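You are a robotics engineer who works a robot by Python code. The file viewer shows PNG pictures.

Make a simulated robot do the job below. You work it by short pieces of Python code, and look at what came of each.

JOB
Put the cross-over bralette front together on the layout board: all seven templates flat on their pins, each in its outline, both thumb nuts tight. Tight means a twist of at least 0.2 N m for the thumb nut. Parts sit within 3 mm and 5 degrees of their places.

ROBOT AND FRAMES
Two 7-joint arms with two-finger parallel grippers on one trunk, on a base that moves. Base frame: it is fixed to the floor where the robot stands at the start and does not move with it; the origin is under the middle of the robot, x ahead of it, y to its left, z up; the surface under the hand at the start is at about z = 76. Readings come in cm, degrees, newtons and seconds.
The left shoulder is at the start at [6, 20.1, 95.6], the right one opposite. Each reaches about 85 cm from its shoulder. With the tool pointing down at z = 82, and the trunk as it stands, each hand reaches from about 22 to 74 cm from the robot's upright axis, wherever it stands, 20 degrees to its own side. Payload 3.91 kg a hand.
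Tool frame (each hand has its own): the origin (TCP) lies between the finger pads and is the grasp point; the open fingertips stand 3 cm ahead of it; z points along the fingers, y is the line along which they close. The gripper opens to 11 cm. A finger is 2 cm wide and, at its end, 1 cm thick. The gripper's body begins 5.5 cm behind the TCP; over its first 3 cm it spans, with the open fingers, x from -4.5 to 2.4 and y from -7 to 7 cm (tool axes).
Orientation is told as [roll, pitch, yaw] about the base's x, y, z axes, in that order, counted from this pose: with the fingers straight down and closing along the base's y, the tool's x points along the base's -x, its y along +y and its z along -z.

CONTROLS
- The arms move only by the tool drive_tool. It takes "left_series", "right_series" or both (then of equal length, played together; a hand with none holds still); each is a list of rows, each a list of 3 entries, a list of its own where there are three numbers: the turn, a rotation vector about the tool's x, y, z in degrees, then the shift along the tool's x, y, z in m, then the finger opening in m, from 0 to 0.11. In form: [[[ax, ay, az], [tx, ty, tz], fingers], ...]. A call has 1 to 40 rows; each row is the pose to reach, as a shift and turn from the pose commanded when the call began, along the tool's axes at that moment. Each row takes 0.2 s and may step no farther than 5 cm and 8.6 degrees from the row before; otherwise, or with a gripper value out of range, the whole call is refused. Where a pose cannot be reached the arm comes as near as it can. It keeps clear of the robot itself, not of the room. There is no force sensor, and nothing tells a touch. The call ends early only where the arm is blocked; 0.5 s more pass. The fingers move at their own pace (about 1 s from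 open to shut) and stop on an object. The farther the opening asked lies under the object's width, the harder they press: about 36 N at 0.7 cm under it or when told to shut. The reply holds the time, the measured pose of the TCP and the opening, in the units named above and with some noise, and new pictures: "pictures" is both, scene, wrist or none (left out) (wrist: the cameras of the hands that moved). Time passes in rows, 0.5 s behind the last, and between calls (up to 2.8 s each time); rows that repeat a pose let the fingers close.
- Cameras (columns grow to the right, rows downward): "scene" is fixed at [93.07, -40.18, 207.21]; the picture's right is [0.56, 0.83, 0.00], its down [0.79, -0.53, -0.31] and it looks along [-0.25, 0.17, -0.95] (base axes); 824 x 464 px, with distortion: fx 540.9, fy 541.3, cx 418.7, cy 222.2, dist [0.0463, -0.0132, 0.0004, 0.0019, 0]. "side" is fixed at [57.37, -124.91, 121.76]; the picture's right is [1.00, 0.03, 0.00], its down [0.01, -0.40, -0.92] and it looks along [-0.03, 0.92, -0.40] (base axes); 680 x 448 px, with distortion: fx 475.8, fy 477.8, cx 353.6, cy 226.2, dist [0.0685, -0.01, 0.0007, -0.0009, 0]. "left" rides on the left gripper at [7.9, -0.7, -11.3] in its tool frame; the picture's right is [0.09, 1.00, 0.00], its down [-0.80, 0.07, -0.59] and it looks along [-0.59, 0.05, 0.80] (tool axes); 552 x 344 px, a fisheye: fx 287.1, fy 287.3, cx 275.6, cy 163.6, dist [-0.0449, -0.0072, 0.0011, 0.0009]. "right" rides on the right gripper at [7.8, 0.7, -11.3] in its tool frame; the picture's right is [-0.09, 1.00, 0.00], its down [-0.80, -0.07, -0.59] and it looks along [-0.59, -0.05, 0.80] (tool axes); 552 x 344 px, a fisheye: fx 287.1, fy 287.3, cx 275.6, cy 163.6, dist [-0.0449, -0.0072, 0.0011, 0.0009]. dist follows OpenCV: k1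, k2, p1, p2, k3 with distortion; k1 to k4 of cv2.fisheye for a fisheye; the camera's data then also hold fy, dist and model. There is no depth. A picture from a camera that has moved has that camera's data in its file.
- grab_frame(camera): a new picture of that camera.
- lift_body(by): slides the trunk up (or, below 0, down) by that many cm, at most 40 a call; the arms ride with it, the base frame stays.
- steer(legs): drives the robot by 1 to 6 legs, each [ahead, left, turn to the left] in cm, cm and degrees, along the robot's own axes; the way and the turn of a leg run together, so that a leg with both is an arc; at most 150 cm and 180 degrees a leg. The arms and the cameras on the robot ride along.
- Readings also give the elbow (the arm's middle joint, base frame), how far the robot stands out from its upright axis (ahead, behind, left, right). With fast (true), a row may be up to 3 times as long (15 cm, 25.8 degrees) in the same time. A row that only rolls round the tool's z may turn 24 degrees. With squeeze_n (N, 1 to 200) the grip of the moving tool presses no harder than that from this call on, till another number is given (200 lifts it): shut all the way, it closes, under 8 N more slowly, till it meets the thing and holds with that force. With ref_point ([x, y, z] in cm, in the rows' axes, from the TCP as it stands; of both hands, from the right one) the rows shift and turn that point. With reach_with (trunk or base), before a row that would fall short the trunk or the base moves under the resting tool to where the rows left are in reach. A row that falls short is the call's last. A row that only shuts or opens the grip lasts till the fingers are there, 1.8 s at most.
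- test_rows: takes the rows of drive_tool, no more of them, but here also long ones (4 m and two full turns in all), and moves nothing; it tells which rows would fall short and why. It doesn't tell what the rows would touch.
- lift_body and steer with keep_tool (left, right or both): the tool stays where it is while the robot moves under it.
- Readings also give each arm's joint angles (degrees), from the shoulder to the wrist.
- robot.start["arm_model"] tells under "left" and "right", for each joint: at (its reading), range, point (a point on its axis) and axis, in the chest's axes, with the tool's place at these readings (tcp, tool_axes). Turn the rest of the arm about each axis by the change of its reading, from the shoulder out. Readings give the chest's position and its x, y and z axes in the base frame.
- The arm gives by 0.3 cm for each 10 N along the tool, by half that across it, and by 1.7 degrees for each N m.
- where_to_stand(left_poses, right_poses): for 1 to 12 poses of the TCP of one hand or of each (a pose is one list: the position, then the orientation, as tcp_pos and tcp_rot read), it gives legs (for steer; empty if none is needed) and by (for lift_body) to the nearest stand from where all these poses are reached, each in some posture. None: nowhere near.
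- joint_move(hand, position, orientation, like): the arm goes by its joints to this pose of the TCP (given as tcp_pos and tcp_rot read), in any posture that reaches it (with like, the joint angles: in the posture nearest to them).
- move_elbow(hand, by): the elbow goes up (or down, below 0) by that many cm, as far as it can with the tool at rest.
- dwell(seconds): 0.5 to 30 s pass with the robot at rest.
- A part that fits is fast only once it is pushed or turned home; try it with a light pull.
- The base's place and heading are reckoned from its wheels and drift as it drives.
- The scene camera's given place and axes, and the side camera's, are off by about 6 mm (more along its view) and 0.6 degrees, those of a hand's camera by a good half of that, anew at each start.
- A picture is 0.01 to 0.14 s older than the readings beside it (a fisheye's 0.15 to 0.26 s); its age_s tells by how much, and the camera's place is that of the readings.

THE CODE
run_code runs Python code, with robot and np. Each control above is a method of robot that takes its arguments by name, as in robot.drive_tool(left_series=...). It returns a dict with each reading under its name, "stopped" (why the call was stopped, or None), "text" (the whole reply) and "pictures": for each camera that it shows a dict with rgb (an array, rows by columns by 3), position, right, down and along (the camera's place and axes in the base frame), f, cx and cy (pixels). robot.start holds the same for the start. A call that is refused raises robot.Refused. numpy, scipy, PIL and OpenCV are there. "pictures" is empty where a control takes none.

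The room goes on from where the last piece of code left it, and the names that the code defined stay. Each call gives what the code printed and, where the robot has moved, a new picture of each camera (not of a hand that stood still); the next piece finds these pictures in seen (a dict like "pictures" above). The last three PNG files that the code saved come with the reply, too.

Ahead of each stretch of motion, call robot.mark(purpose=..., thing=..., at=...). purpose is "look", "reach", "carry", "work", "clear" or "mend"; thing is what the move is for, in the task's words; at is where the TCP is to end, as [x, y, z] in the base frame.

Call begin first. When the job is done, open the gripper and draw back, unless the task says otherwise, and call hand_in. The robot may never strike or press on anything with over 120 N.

Request:
begin()

```text
The code runs in /workdir/runs/start0.
time: 0.0
left_tcp_pos: [44.51, 22.69, 101.66]
left_tcp_rot: [0.0, 0.1, -0.1]
left_opening: 11.02
left_joint angles: [-9.6, 14.6, 0.2, 88.1, -20.0, 81.4, 13.5]
left_elbow: [14.24, 29.82, 126.71]
right_tcp_pos: [41.83, -15.27, 100.63]
right_tcp_rot: [0.0, 0.0, 0.0]
right_opening: 11.01
right_joint angles: [-15.7, 14.9, 5.8, 94.5, -20.5, 79.0, 26.9]
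right_elbow: [14.4, -28.87, 127.13]
trunk travel left (down, up): [-40.0, 19.0]
robot x, y, heading: [0.03, 0.13, -0.1]
stands out: [49.1, 28.7, 36.8, 36.3]
chest position: [0.15, 0.02, 95.5]
chest axes: [[1.0, 0.0, -0.0016], [0.0, 1.0, -0.0001], [0.0016, 0.0001, 1.0]]
at 0 s; pictures: scene, right, left, side
```

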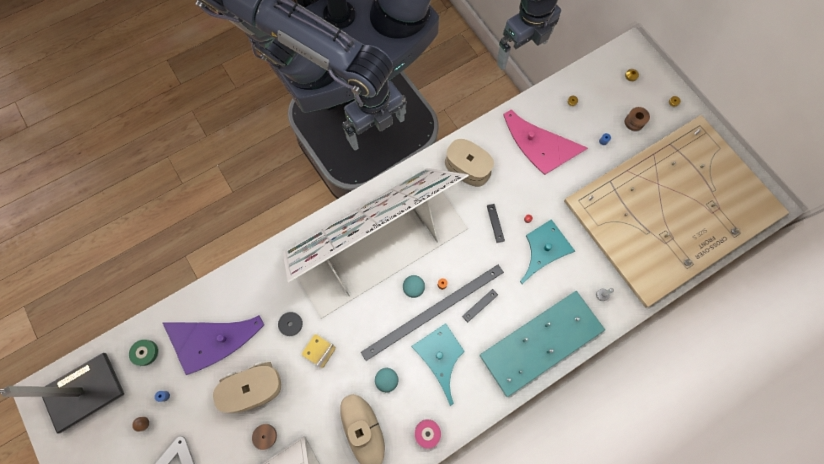

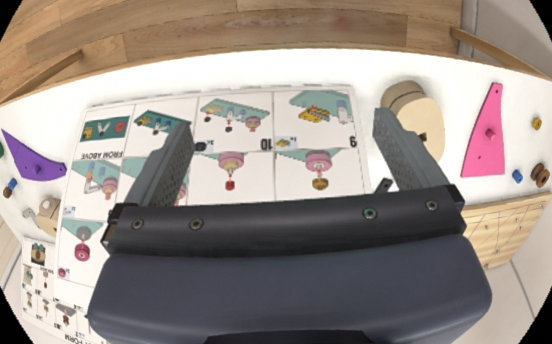

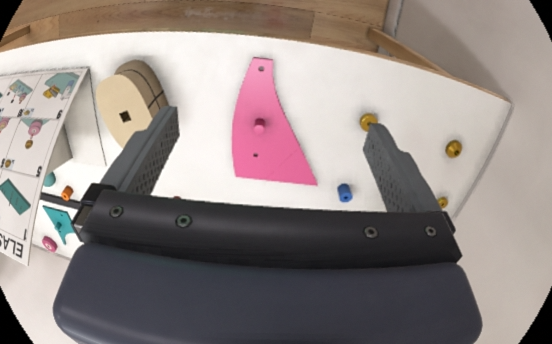

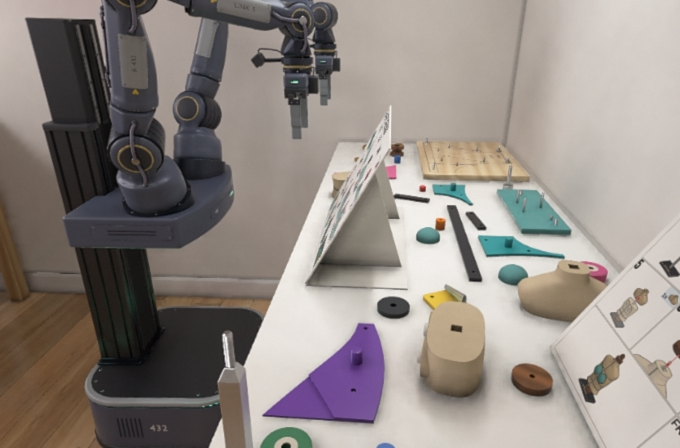

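```python
from PIL import Image
import cv2, json
st=robot.start
print({k:(v if k not in('pictures','text') else None) for k,v in st.items()})
for k,p in st['pictures'].items():
    print(k,{a:b for a,b in p.items() if a!='rgb'})
def save(name,rgb,box=None,s=3):
    im=Image.fromarray(rgb)
    if box: im=im.crop(box)
    im=im.resize((int(im.width*s),int(im.height*s)),Image.LANCZOS); im.save(name)
P=st['pictures']
save('a.png',P['scene']['rgb'],(480,10,824,320),4)
save('b.png',P['scene']['rgb'],(260,140,640,464),3.5)
save('c.png',P['right']['rgb'],None,2.5)
```

```text
{'stopped': None, 'text': None, 'time': 0.0, 'left_tcp_pos': [44.51, 22.69, 101.66], 'left_tcp_rot': [0.0, 0.1, -0.1], 'left_opening': 11.02, 'left_joint angles': [-9.6, 14.6, 0.2, 88.1, -20.0, 81.4, 13.5], 'left_elbow': [14.24, 29.82, 126.71], 'right_tcp_pos': [41.83, -15.27, 100.63], 'right_tcp_rot': [0.0, 0.0, 0.0], 'right_opening': 11.01, 'right_joint angles': [-15.7, 14.9, 5.8, 94.5, -20.5, 79.0, 26.9], 'right_elbow': [14.4, -28.87, 127.13], 'trunk travel left (down, up)': [-40.0, 19.0], 'robot x, y, heading': [0.03, 0.13, -0.1], 'stands out': [49.1, 28.7, 36.8, 36.3], 'chest position': [0.15, 0.02, 95.5], 'chest axes': [[1.0, 0.0, -0.0016], [0.0, 1.0, -0.0001], [0.0016, 0.0001, 1.0]], 'pictures': None, 'arm_model': {'left': {'at': [-9.58, 14.55, 0.22, 88.09, -20.04, 81.42, 13.52], 'range': [[-129.0, 129.0], [-84.0, 118.0], [-147.0, 147.0], [2.0, 152.0], [-164.0, 164.0], [-115.0, 115.0], [-172.0, 172.0]], 'point': [[5.87, 14.61, -15.08], [5.85, 20.13, 0.03], [8.34, 23.09, 9.4], [14.17, 30.01, 31.27], [23.77, 27.71, 29.8], [44.18, 22.8, 26.68], [44.19, 22.8, 19.68]], 'axis': [[-0.0015, 0.3428, 0.9394], [0.167, 0.9263, -0.3377], [-0.2463, -0.2925, -0.924], [0.1707, 0.9254, -0.3384], [-0.9617, 0.2312, 0.1471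], [0.2338, 0.9723, 0.0006], [-0.0022, -0.0001, 1.0]], 'slides': [False, False, False, False, False, False, False], 'tcp': [44.22, 22.8, 6.18], 'tool_axes': [[-1.0, 0.0, -0.0022], [0.0, 1.0, 0.0001], [0.0022, 0.0001, -1.0]]}, 'right': {'at': [-15.73, 14.88, 5.81, 94.52, -20.51, 78.98, 26.89], 'range': [[-129.0, 129.0], [-84.0, 118.0], [-147.0, 147.0], [2.0, 152.0], [-164.0, 164.0], [-115.0, 115.0], [-172.0, 172.0]], 'point': [[5.87, -14.63, -15.09], [5.85, -20.15, 0.03], [8.34, -22.85, 9.48], [14.15, -29.15, 31.53], [22.9, -24.72, 29.65], [41.49, -15.3, 25.64], [41.5, -15.3, 18.64]], 'axis': [[0.0015, 0.343, -0.9393], [-0.2716, 0.9041, 0.3297], [0.2457, -0.2661, 0.9321], [-0.3645, 0.8656, 0.3432], [0.8761, 0.4437, -0.1888], [-0.452, 0.892, -0.001], [0.0025, 0.0002, -1.0]], 'slides': [False, False, False, False, False, False, False], 'tcp': [41.54, -15.3, 5.14], 'tool_axes': [[-1.0, 0.0002, -0.0025], [0.0002, 1.0, 0.0002], [0.0025, 0.0002, -1.0]]}}}
scene {'position': array([ 93.07, -40.18, 207.21]), 'right': array([0.5619, 0.8272, 0.    ]), 'down': array([ 0.7874, -0.5349, -0.3063]), 'along': array([-0.2534,  0.1721, -0.9519]), 'f': 540.9, 'cx': 418.7, 'cy': 222.2, 'fy': 541.3, 'dist': array([ 0.0463, -0.0132,  0.0004,  0.0019,  0.    ]), 'model': 'radial', 'age_s': 0.086}
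right {'position': array([ 33.9 , -14.66, 111.95]), 'right': array([8.840e-02, 9.961e-01, 8.000e-04]), 'down': array([ 0.8021, -0.0717,  0.5929]), 'along': array([ 0.5906, -0.0518, -0.8053]), 'f': 287.1, 'cx': 275.6, 'cy': 163.6, 'fy': 287.3, 'dist': array([-0.0449, -0.0072,  0.0011,  0.0009]), 'model': 'fisheye', 'age_s': 0.245}
left {'position': array([ 36.87,  22.02, 112.86]), 'right': array([-8.840e-02,  9.961e-01, -4.000e-04]), 'down': array([0.8023, 0.0715, 0.5926]), 'along': array([ 0.5903,  0.0521, -0.8055]), 'f': 287.1, 'cx': 275.6, 'cy': 163.6, 'fy': 287.3, 'dist': array([-0.0449, -0.0072,  0.0011,  0.0009]), 'model': 'fisheye', 'age_s': 0.213}
side {'position': array([  57.37, -124.91,  121.76]), 'right': array([0.9994, 0.0337, 0.    ]), 'down': array([ 0.0135, -0.4006, -0.9162]), 'along': array([-0.0309,  0.9156, -0.4008]), 'f': 475.8, 'cx': 353.6, 'cy': 226.2, 'fy': 477.8, 'dist': array([ 0.0685, -0.01  ,  0.0007, -0.0009,  0.    ]), 'model': 'radial', 'age_s': 0.095}
at 0 s; pictures: a.png, b.png, c.png
```

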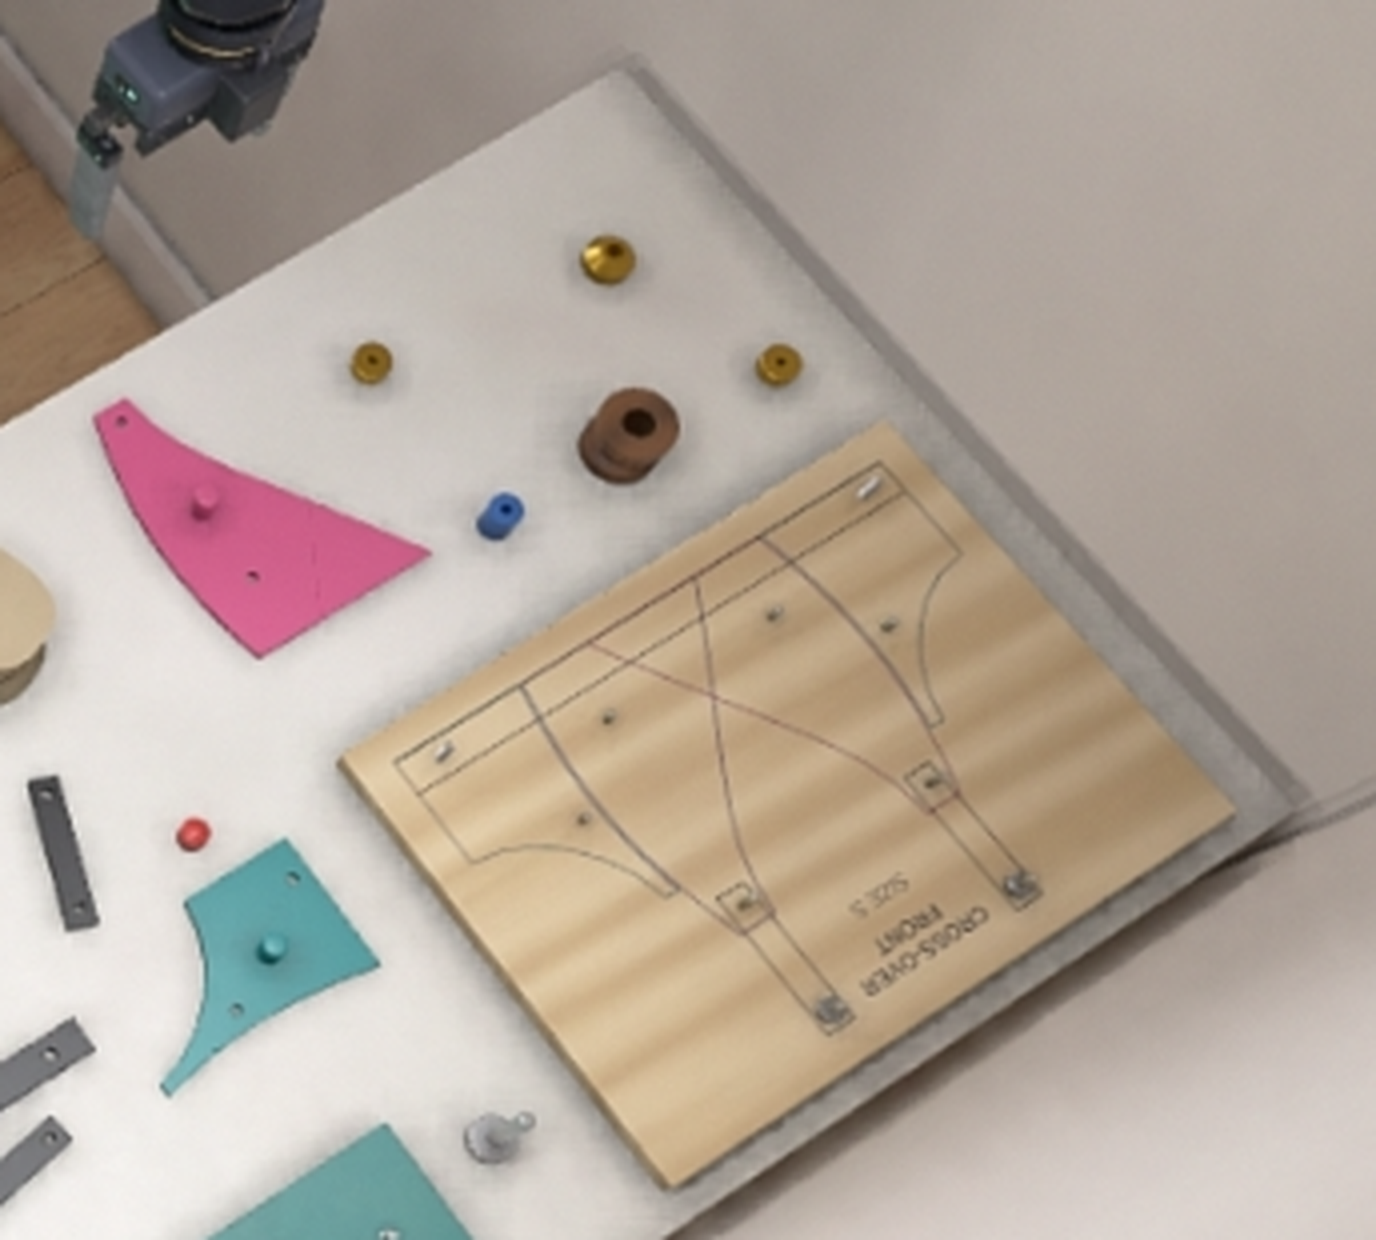

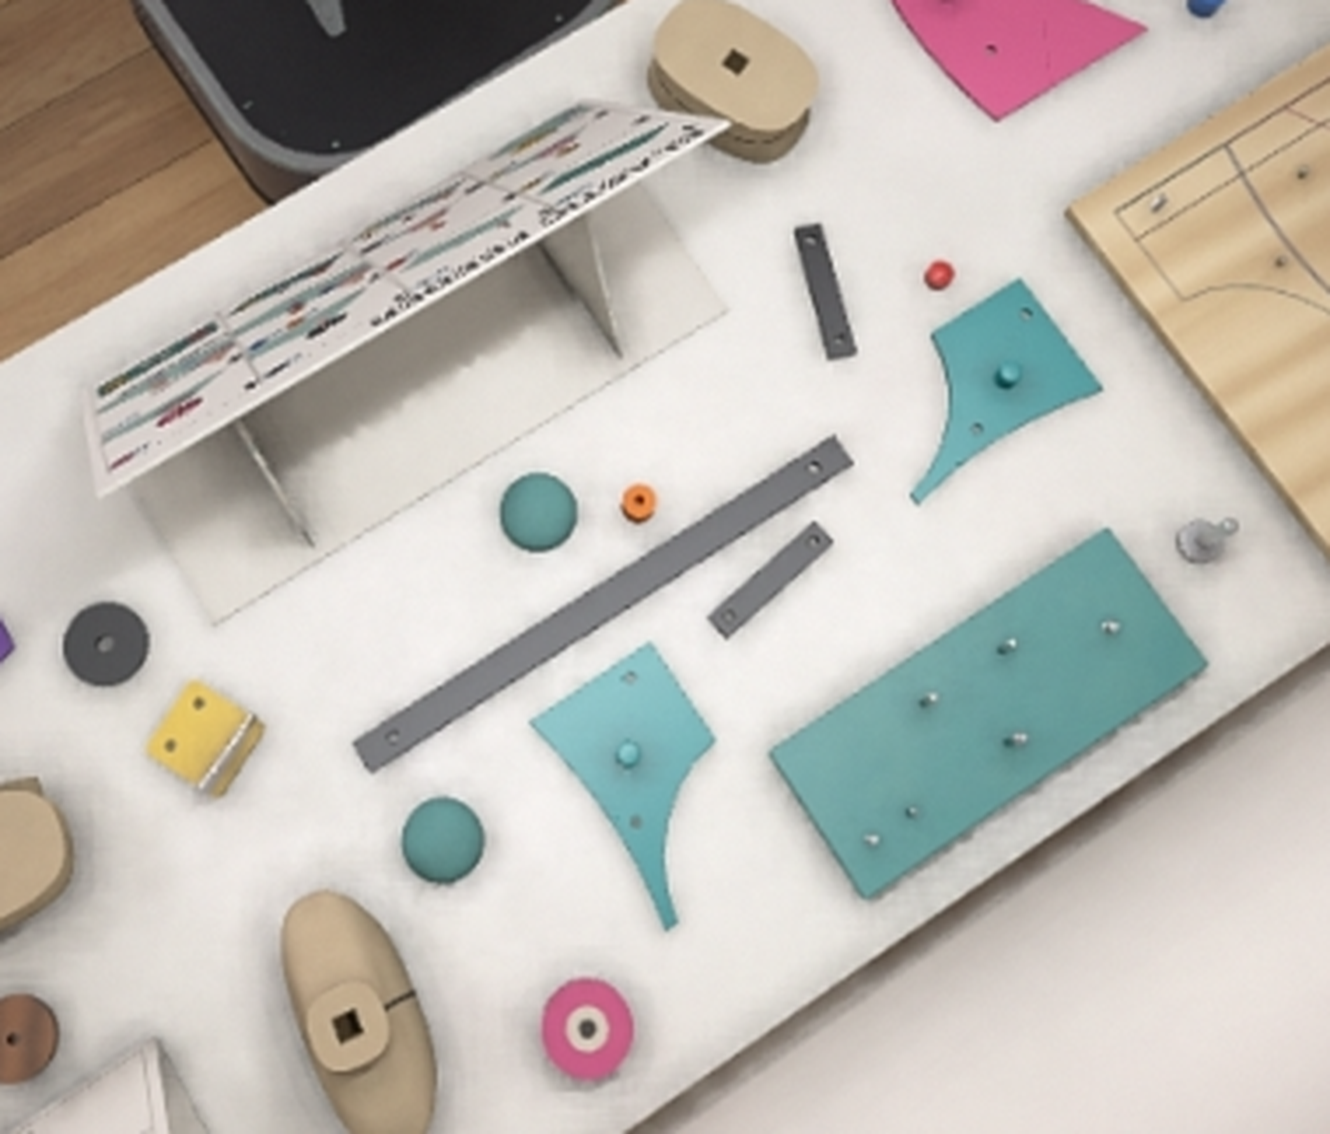

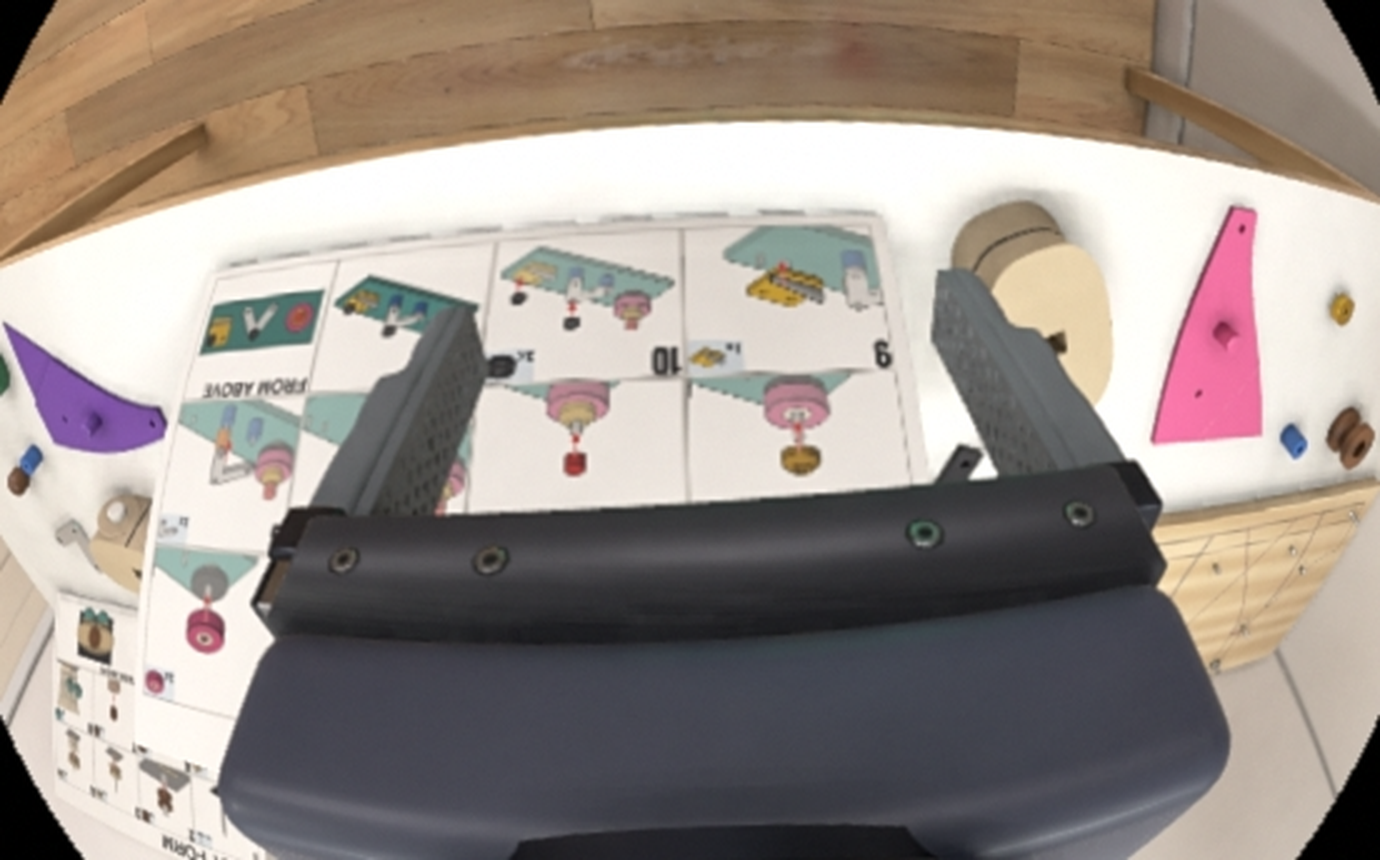

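```python
def grab(cam,n=1):
    ims=[];p=None
    for i in range(n):
        r=robot.grab_frame(camera=cam)
        p=r['pictures'][cam]; ims.append(p['rgb'].astype(np.float32))
    q=dict(p); q['rgb']=np.clip(np.mean(ims,0)+.5,0,255).astype(np.uint8); q['f32']=np.mean(ims,0)
    return q
def proj(p,X):
    X=np.asarray(X,float); sh=X.shape[:-1]; X=X.reshape(-1,3)-np.asarray(p['position'])
    R=np.array([p['right'],p['down'],p['along']]); c=X@R.T
    d=p['dist']
    if p['model']=='fisheye':
        r=np.hypot(c[:,0],c[:,1]); th=np.arctan2(r,c[:,2]); td=th*(1+d[0]*th**2+d[1]*th**4+d[2]*th**6+d[3]*th**8)
        x=c[:,0]/np.maximum(r,1e-9)*td; y=c[:,1]/np.maximum(r,1e-9)*td
    else:
        a=c[:,0]/c[:,2]; b=c[:,1]/c[:,2]; r2=a*a+b*b; k=1+d[0]*r2+d[1]*r2**2+d[4]*r2**3
        x=a*k+2*d[2]*a*b+d[3]*(r2+2*a*a); y=b*k+d[2]*(r2+2*b*b)+2*d[3]*a*b
    return np.stack([x*p['f']+p['cx'],y*p['fy']+p['cy']],-1).reshape(sh+(2,))
def ray(p,uv):
    uv=np.asarray(uv,float).reshape(-1,1,2)
    K=np.array([[p['f'],0,p['cx']],[0,p['fy'],p['cy']],[0,0,1.]])
    if p['model']=='fisheye':
        x=(uv[:,0,0]-p['cx'])/p['f']; y=(uv[:,0,1]-p['cy'])/p['fy']; td=np.hypot(x,y); th=td.copy(); d=p['dist']
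        for i in range(20):
            th=td/(1+d[0]*th**2+d[1]*th**4+d[2]*th**6+d[3]*th**8)
        s=np.sin(th)/np.maximum(td,1e-9); c=np.stack([x*s,y*s,np.cos(th)],-1)
    else:
        n=cv2.undistortPoints(uv,K,np.asarray(p['dist'],float)).reshape(-1,2); c=np.c_[n,np.ones(len(n))]
    R=np.array([p['right'],p['down'],p['along']]); w=c@R
    return w/np.linalg.norm(w,axis=1,keepdims=True)
def onz(p,uv,z):
    w=ray(p,uv); o=np.asarray(p['position']); t=(z-o[2])/w[:,2]
    return o+w*t[:,None]
def ortho(p,x0,x1,y0,y1,z,s=20,grid=5,name=None):
    # picture: up = +x, left = +y
    H=int((x1-x0)*s);W=int((y1-y0)*s)
    xs=x1-(np.arange(H)+.5)/s; ys=y1-(np.arange(W)+.5)/s
    X=np.stack([np.repeat(xs[:,None],W,1),np.repeat(ys[None],H,0),np.full((H,W),z)],-1)
    uv=proj(p,X).astype(np.float32)
    im=cv2.remap(p['rgb'],uv[...,0],uv[...,1],cv2.INTER_CUBIC)
    if grid:
        for x in np.arange(np.ceil(x0/grid)*grid,x1,grid):
            v=int((x1-x)*s); cv2.line(im,(0,v),(12,v),(255,0,0),1); cv2.putText(im,'%g'%x,(14,v+4),0,.45,(255,0,0),1)
            for y in np.arange(np.ceil(y0/grid)*grid,y1,grid):
                u=int((y1-y)*s); cv2.drawMarker(im,(u,v),(255,0,0),cv2.MARKER_CROSS,5,1)
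        for y in np.arange(np.ceil(y0/grid)*grid,y1,grid):
            u=int((y1-y)*s); cv2.line(im,(u,0),(u,12),(255,0,0),1); cv2.putText(im,'%g'%y,(u-10,26),0,.45,(255,0,0),1)
    if name: Image.fromarray(im).save(name)
    return im
S0=grab('scene',12); D0=grab('side',12); L0=grab('left',8); R0=grab('right',8)
ortho(S0,25,105,-110,70,76,8,10,'a.png')
save('b.png',D0['rgb'],(380,120,620,300),6)
save('c.png',L0['rgb'],(180,30,540,240),4)
print(robot.grab_frame(camera='scene')['text'])
```

```text
taken
at 0 s; pictures: a.png, b.png, c.png
```

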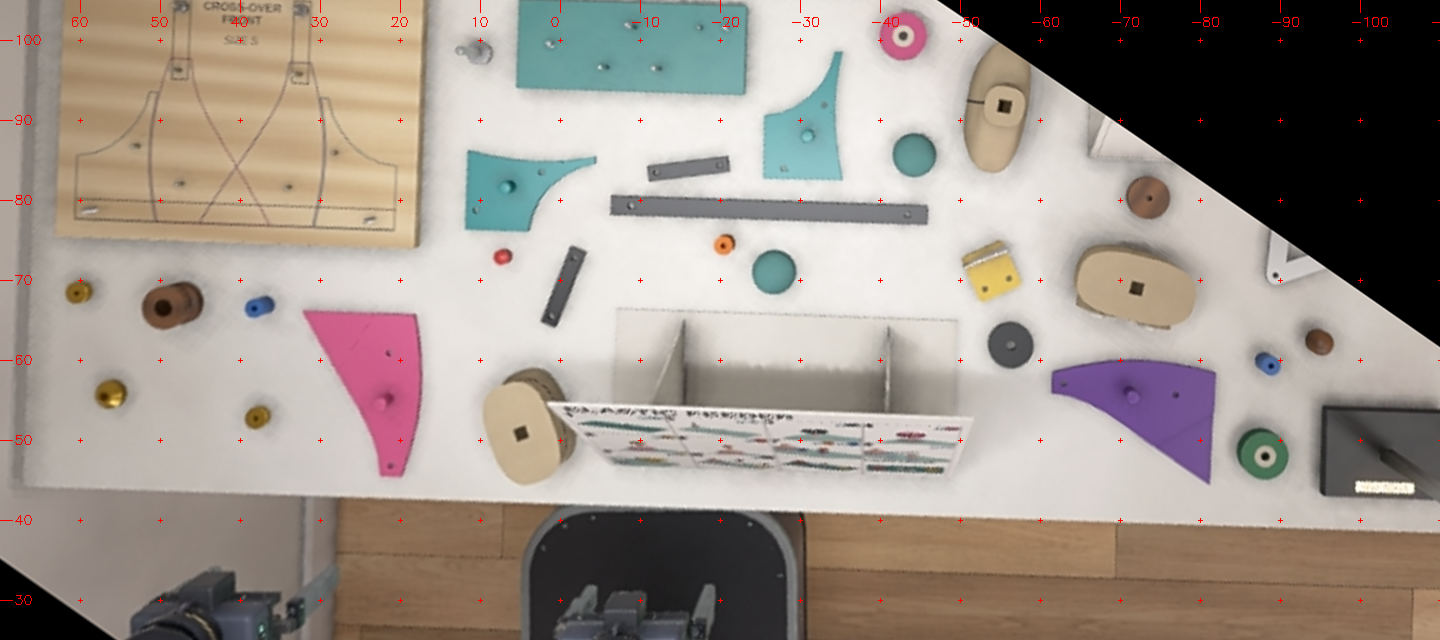

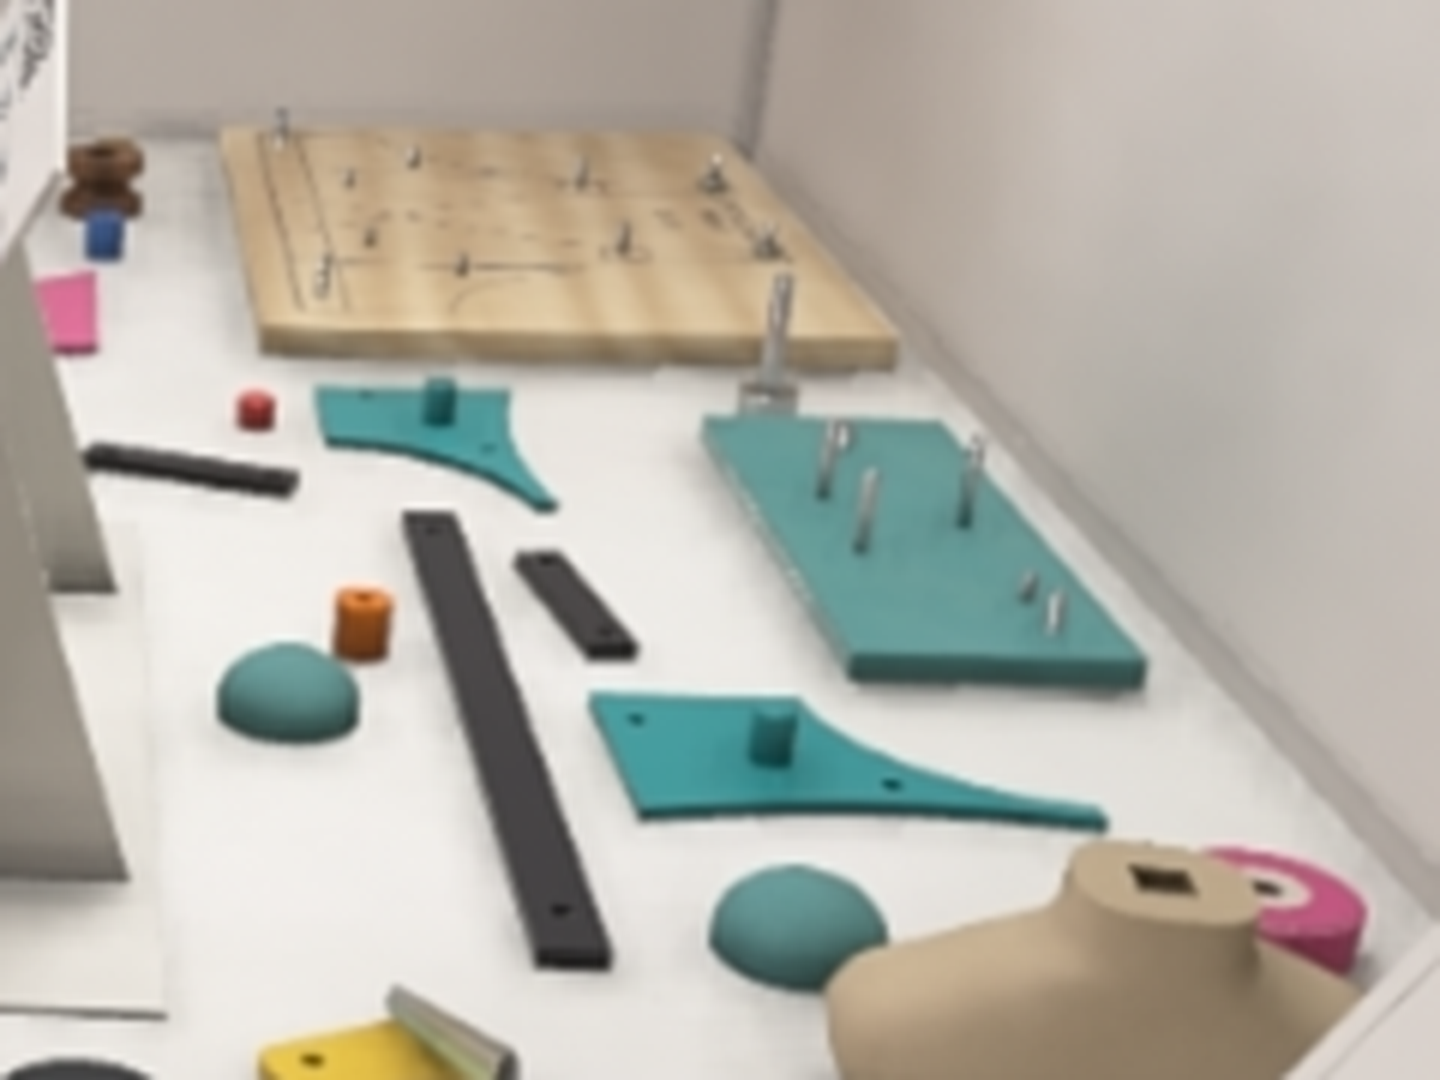

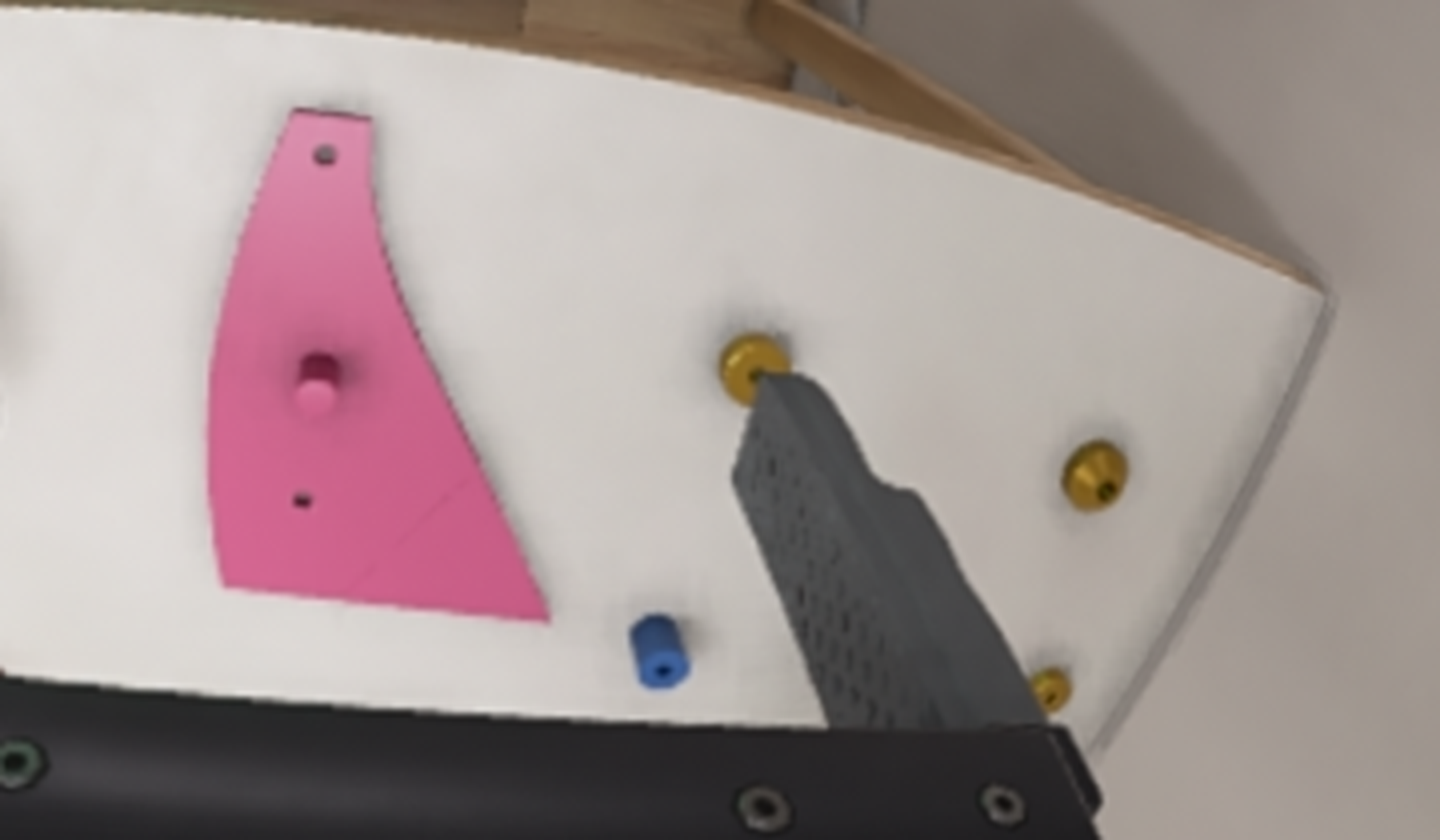

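```python
save('a.png',D0['rgb'],(240,300,420,440),7)
ortho(S0,72,112,14,66,77.8,26,5,'b.png')
save('c.png',D0['rgb'],(410,130,540,190),11)
```

```text
at 0 s; pictures: a.png, b.png, c.png
```

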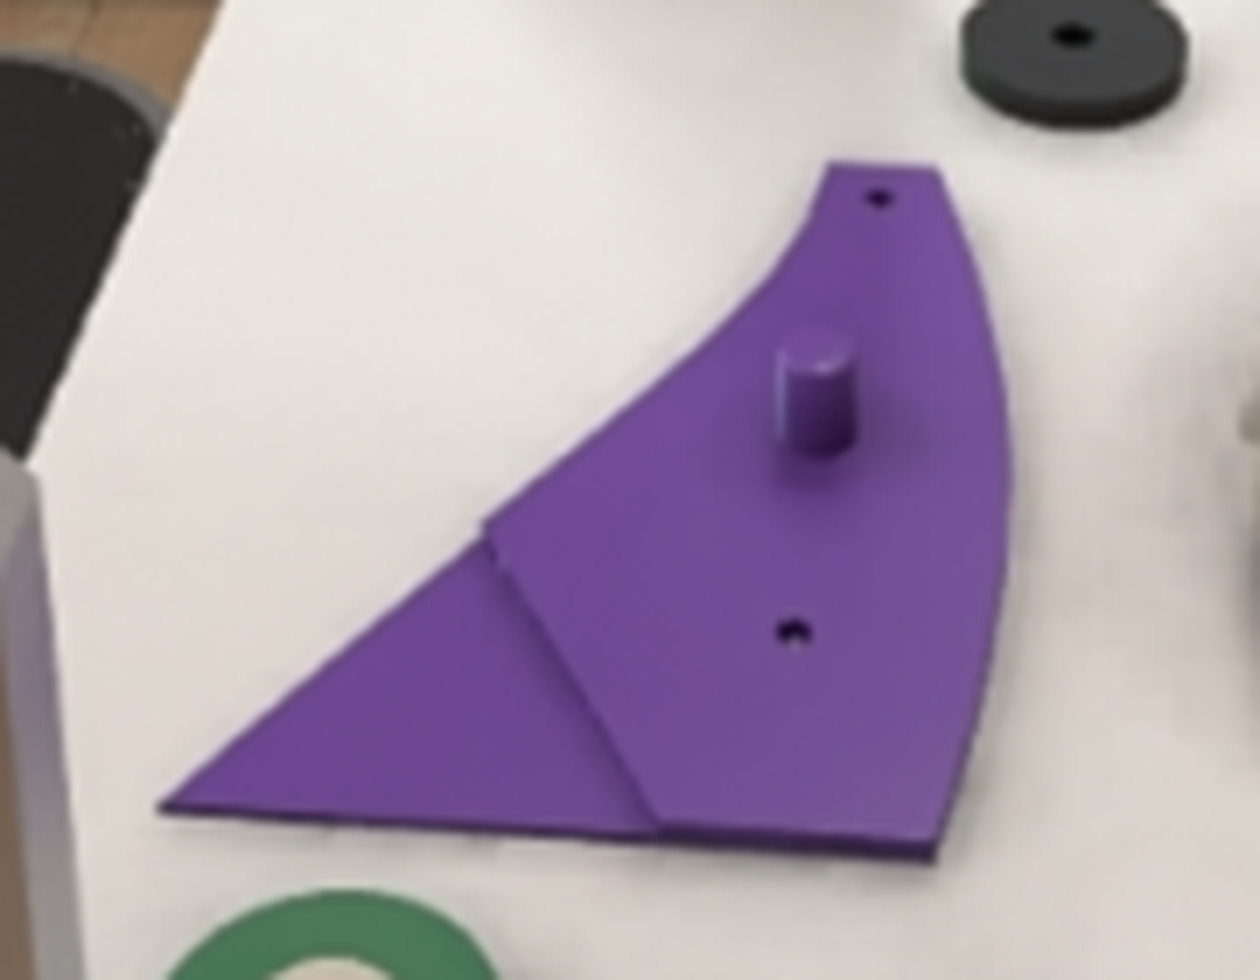

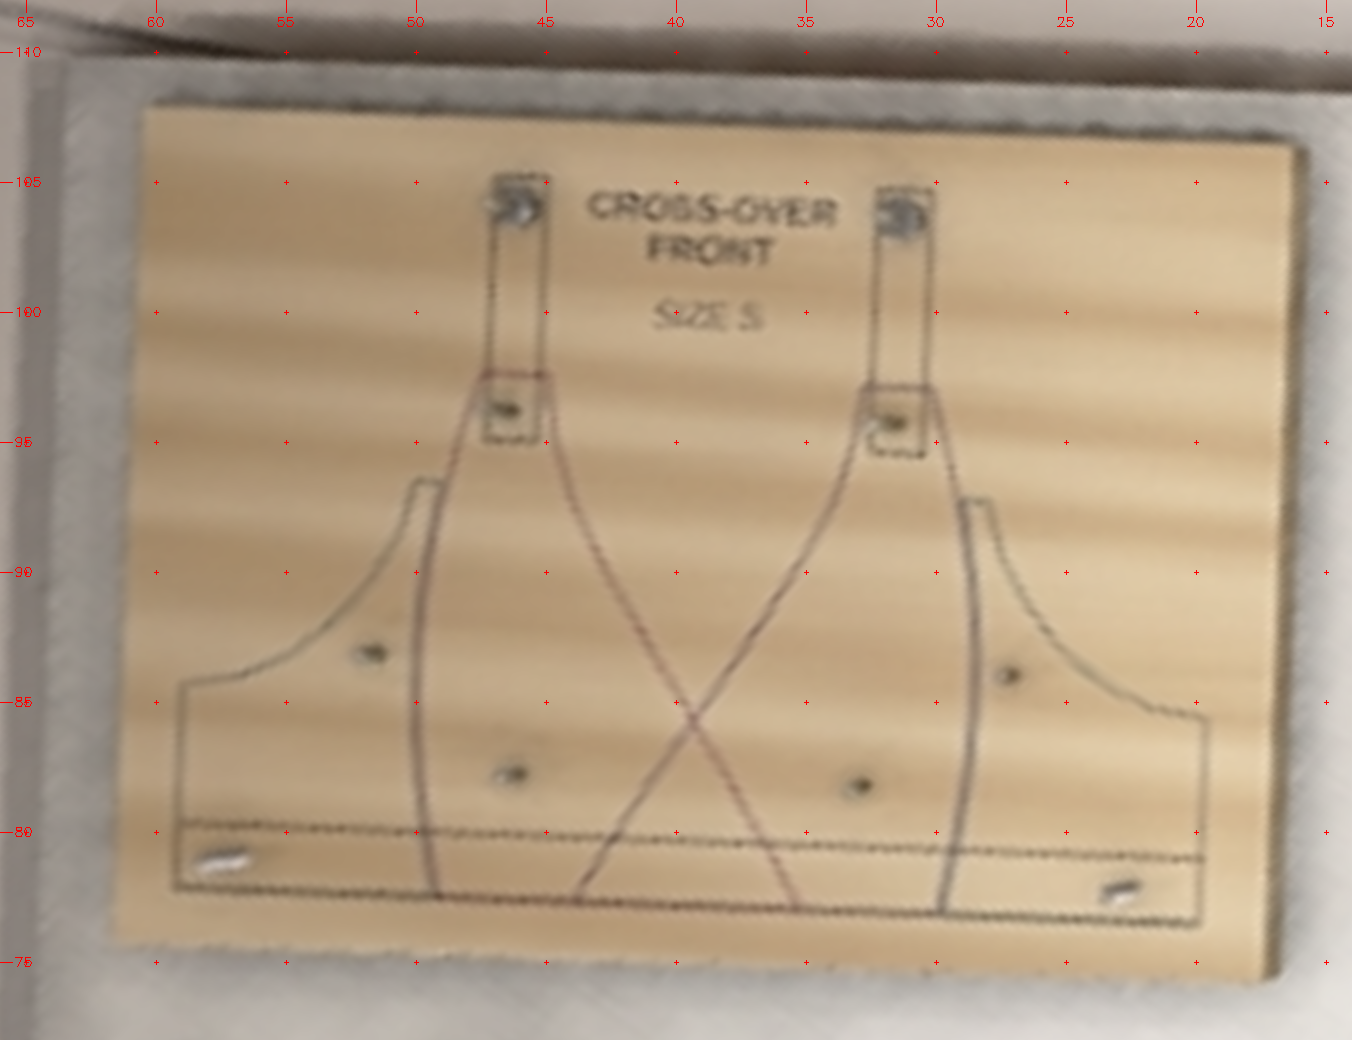

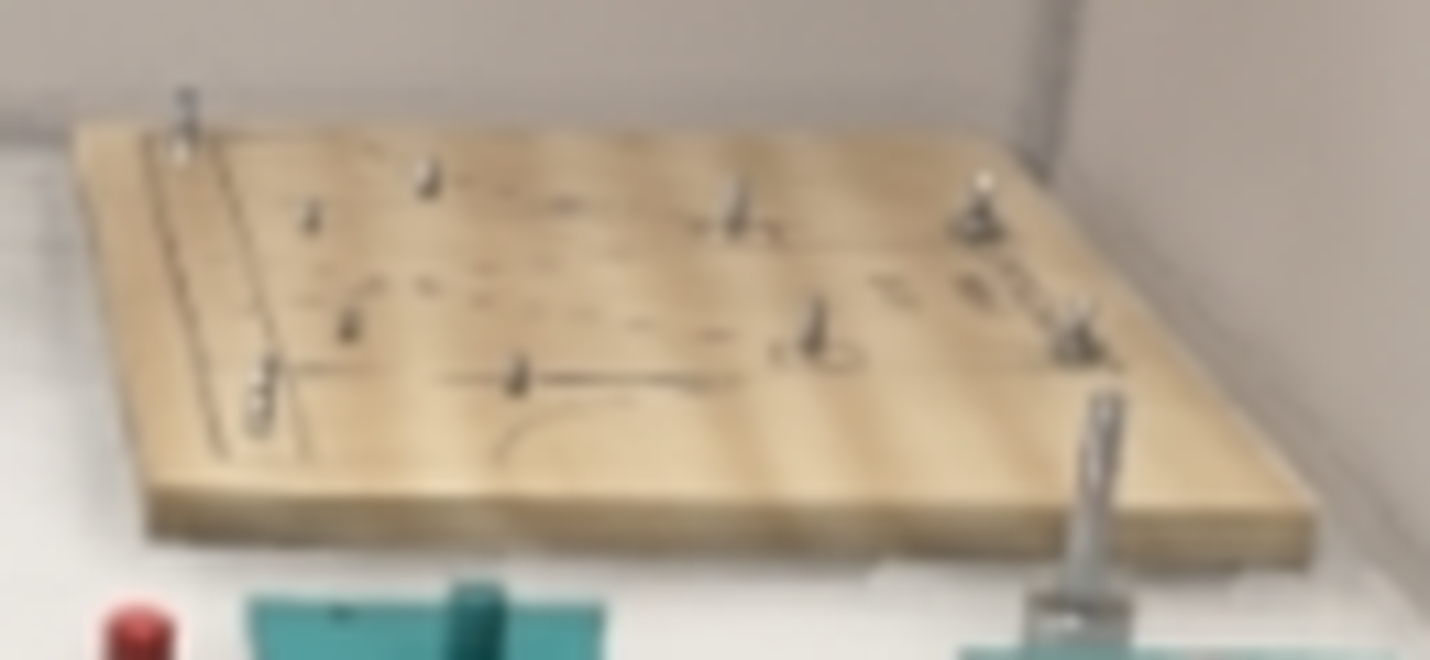

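```python
def saveg(name,rgb,box,s,step=10):
    im=Image.fromarray(rgb).crop(box); im=im.resize((int(im.width*s),int(im.height*s)),Image.BICUBIC); a=np.array(im)
    for u in range(int(np.ceil(box[0]/step)*step),box[2],step):
        x=int((u-box[0]+.5)*s); cv2.line(a,(x,0),(x,8),(255,0,0),1); cv2.putText(a,str(u),(x-12,20),0,.4,(255,0,0),1)
        for v in range(int(np.ceil(box[1]/step)*step),box[3],step):
            y=int((v-box[1]+.5)*s); cv2.circle(a,(x,y),1,(255,0,0),-1)
    for v in range(int(np.ceil(box[1]/step)*step),box[3],step):
        y=int((v-box[1]+.5)*s); cv2.line(a,(0,y),(8,y),(255,0,0),1); cv2.putText(a,str(v),(10,y+4),0,.4,(255,0,0),1)
    if name: Image.fromarray(a).save(name)
    return a
saveg('a.png',D0['rgb'],(0,0,440,448),3,20)
saveg('b.png',S0['rgb'],(180,0,580,330),3.5,20)
saveg('c.png',D0['rgb'],(420,100,680,448),3.5,20)
```

```text
at 0 s; pictures: a.png, b.png, c.png
```

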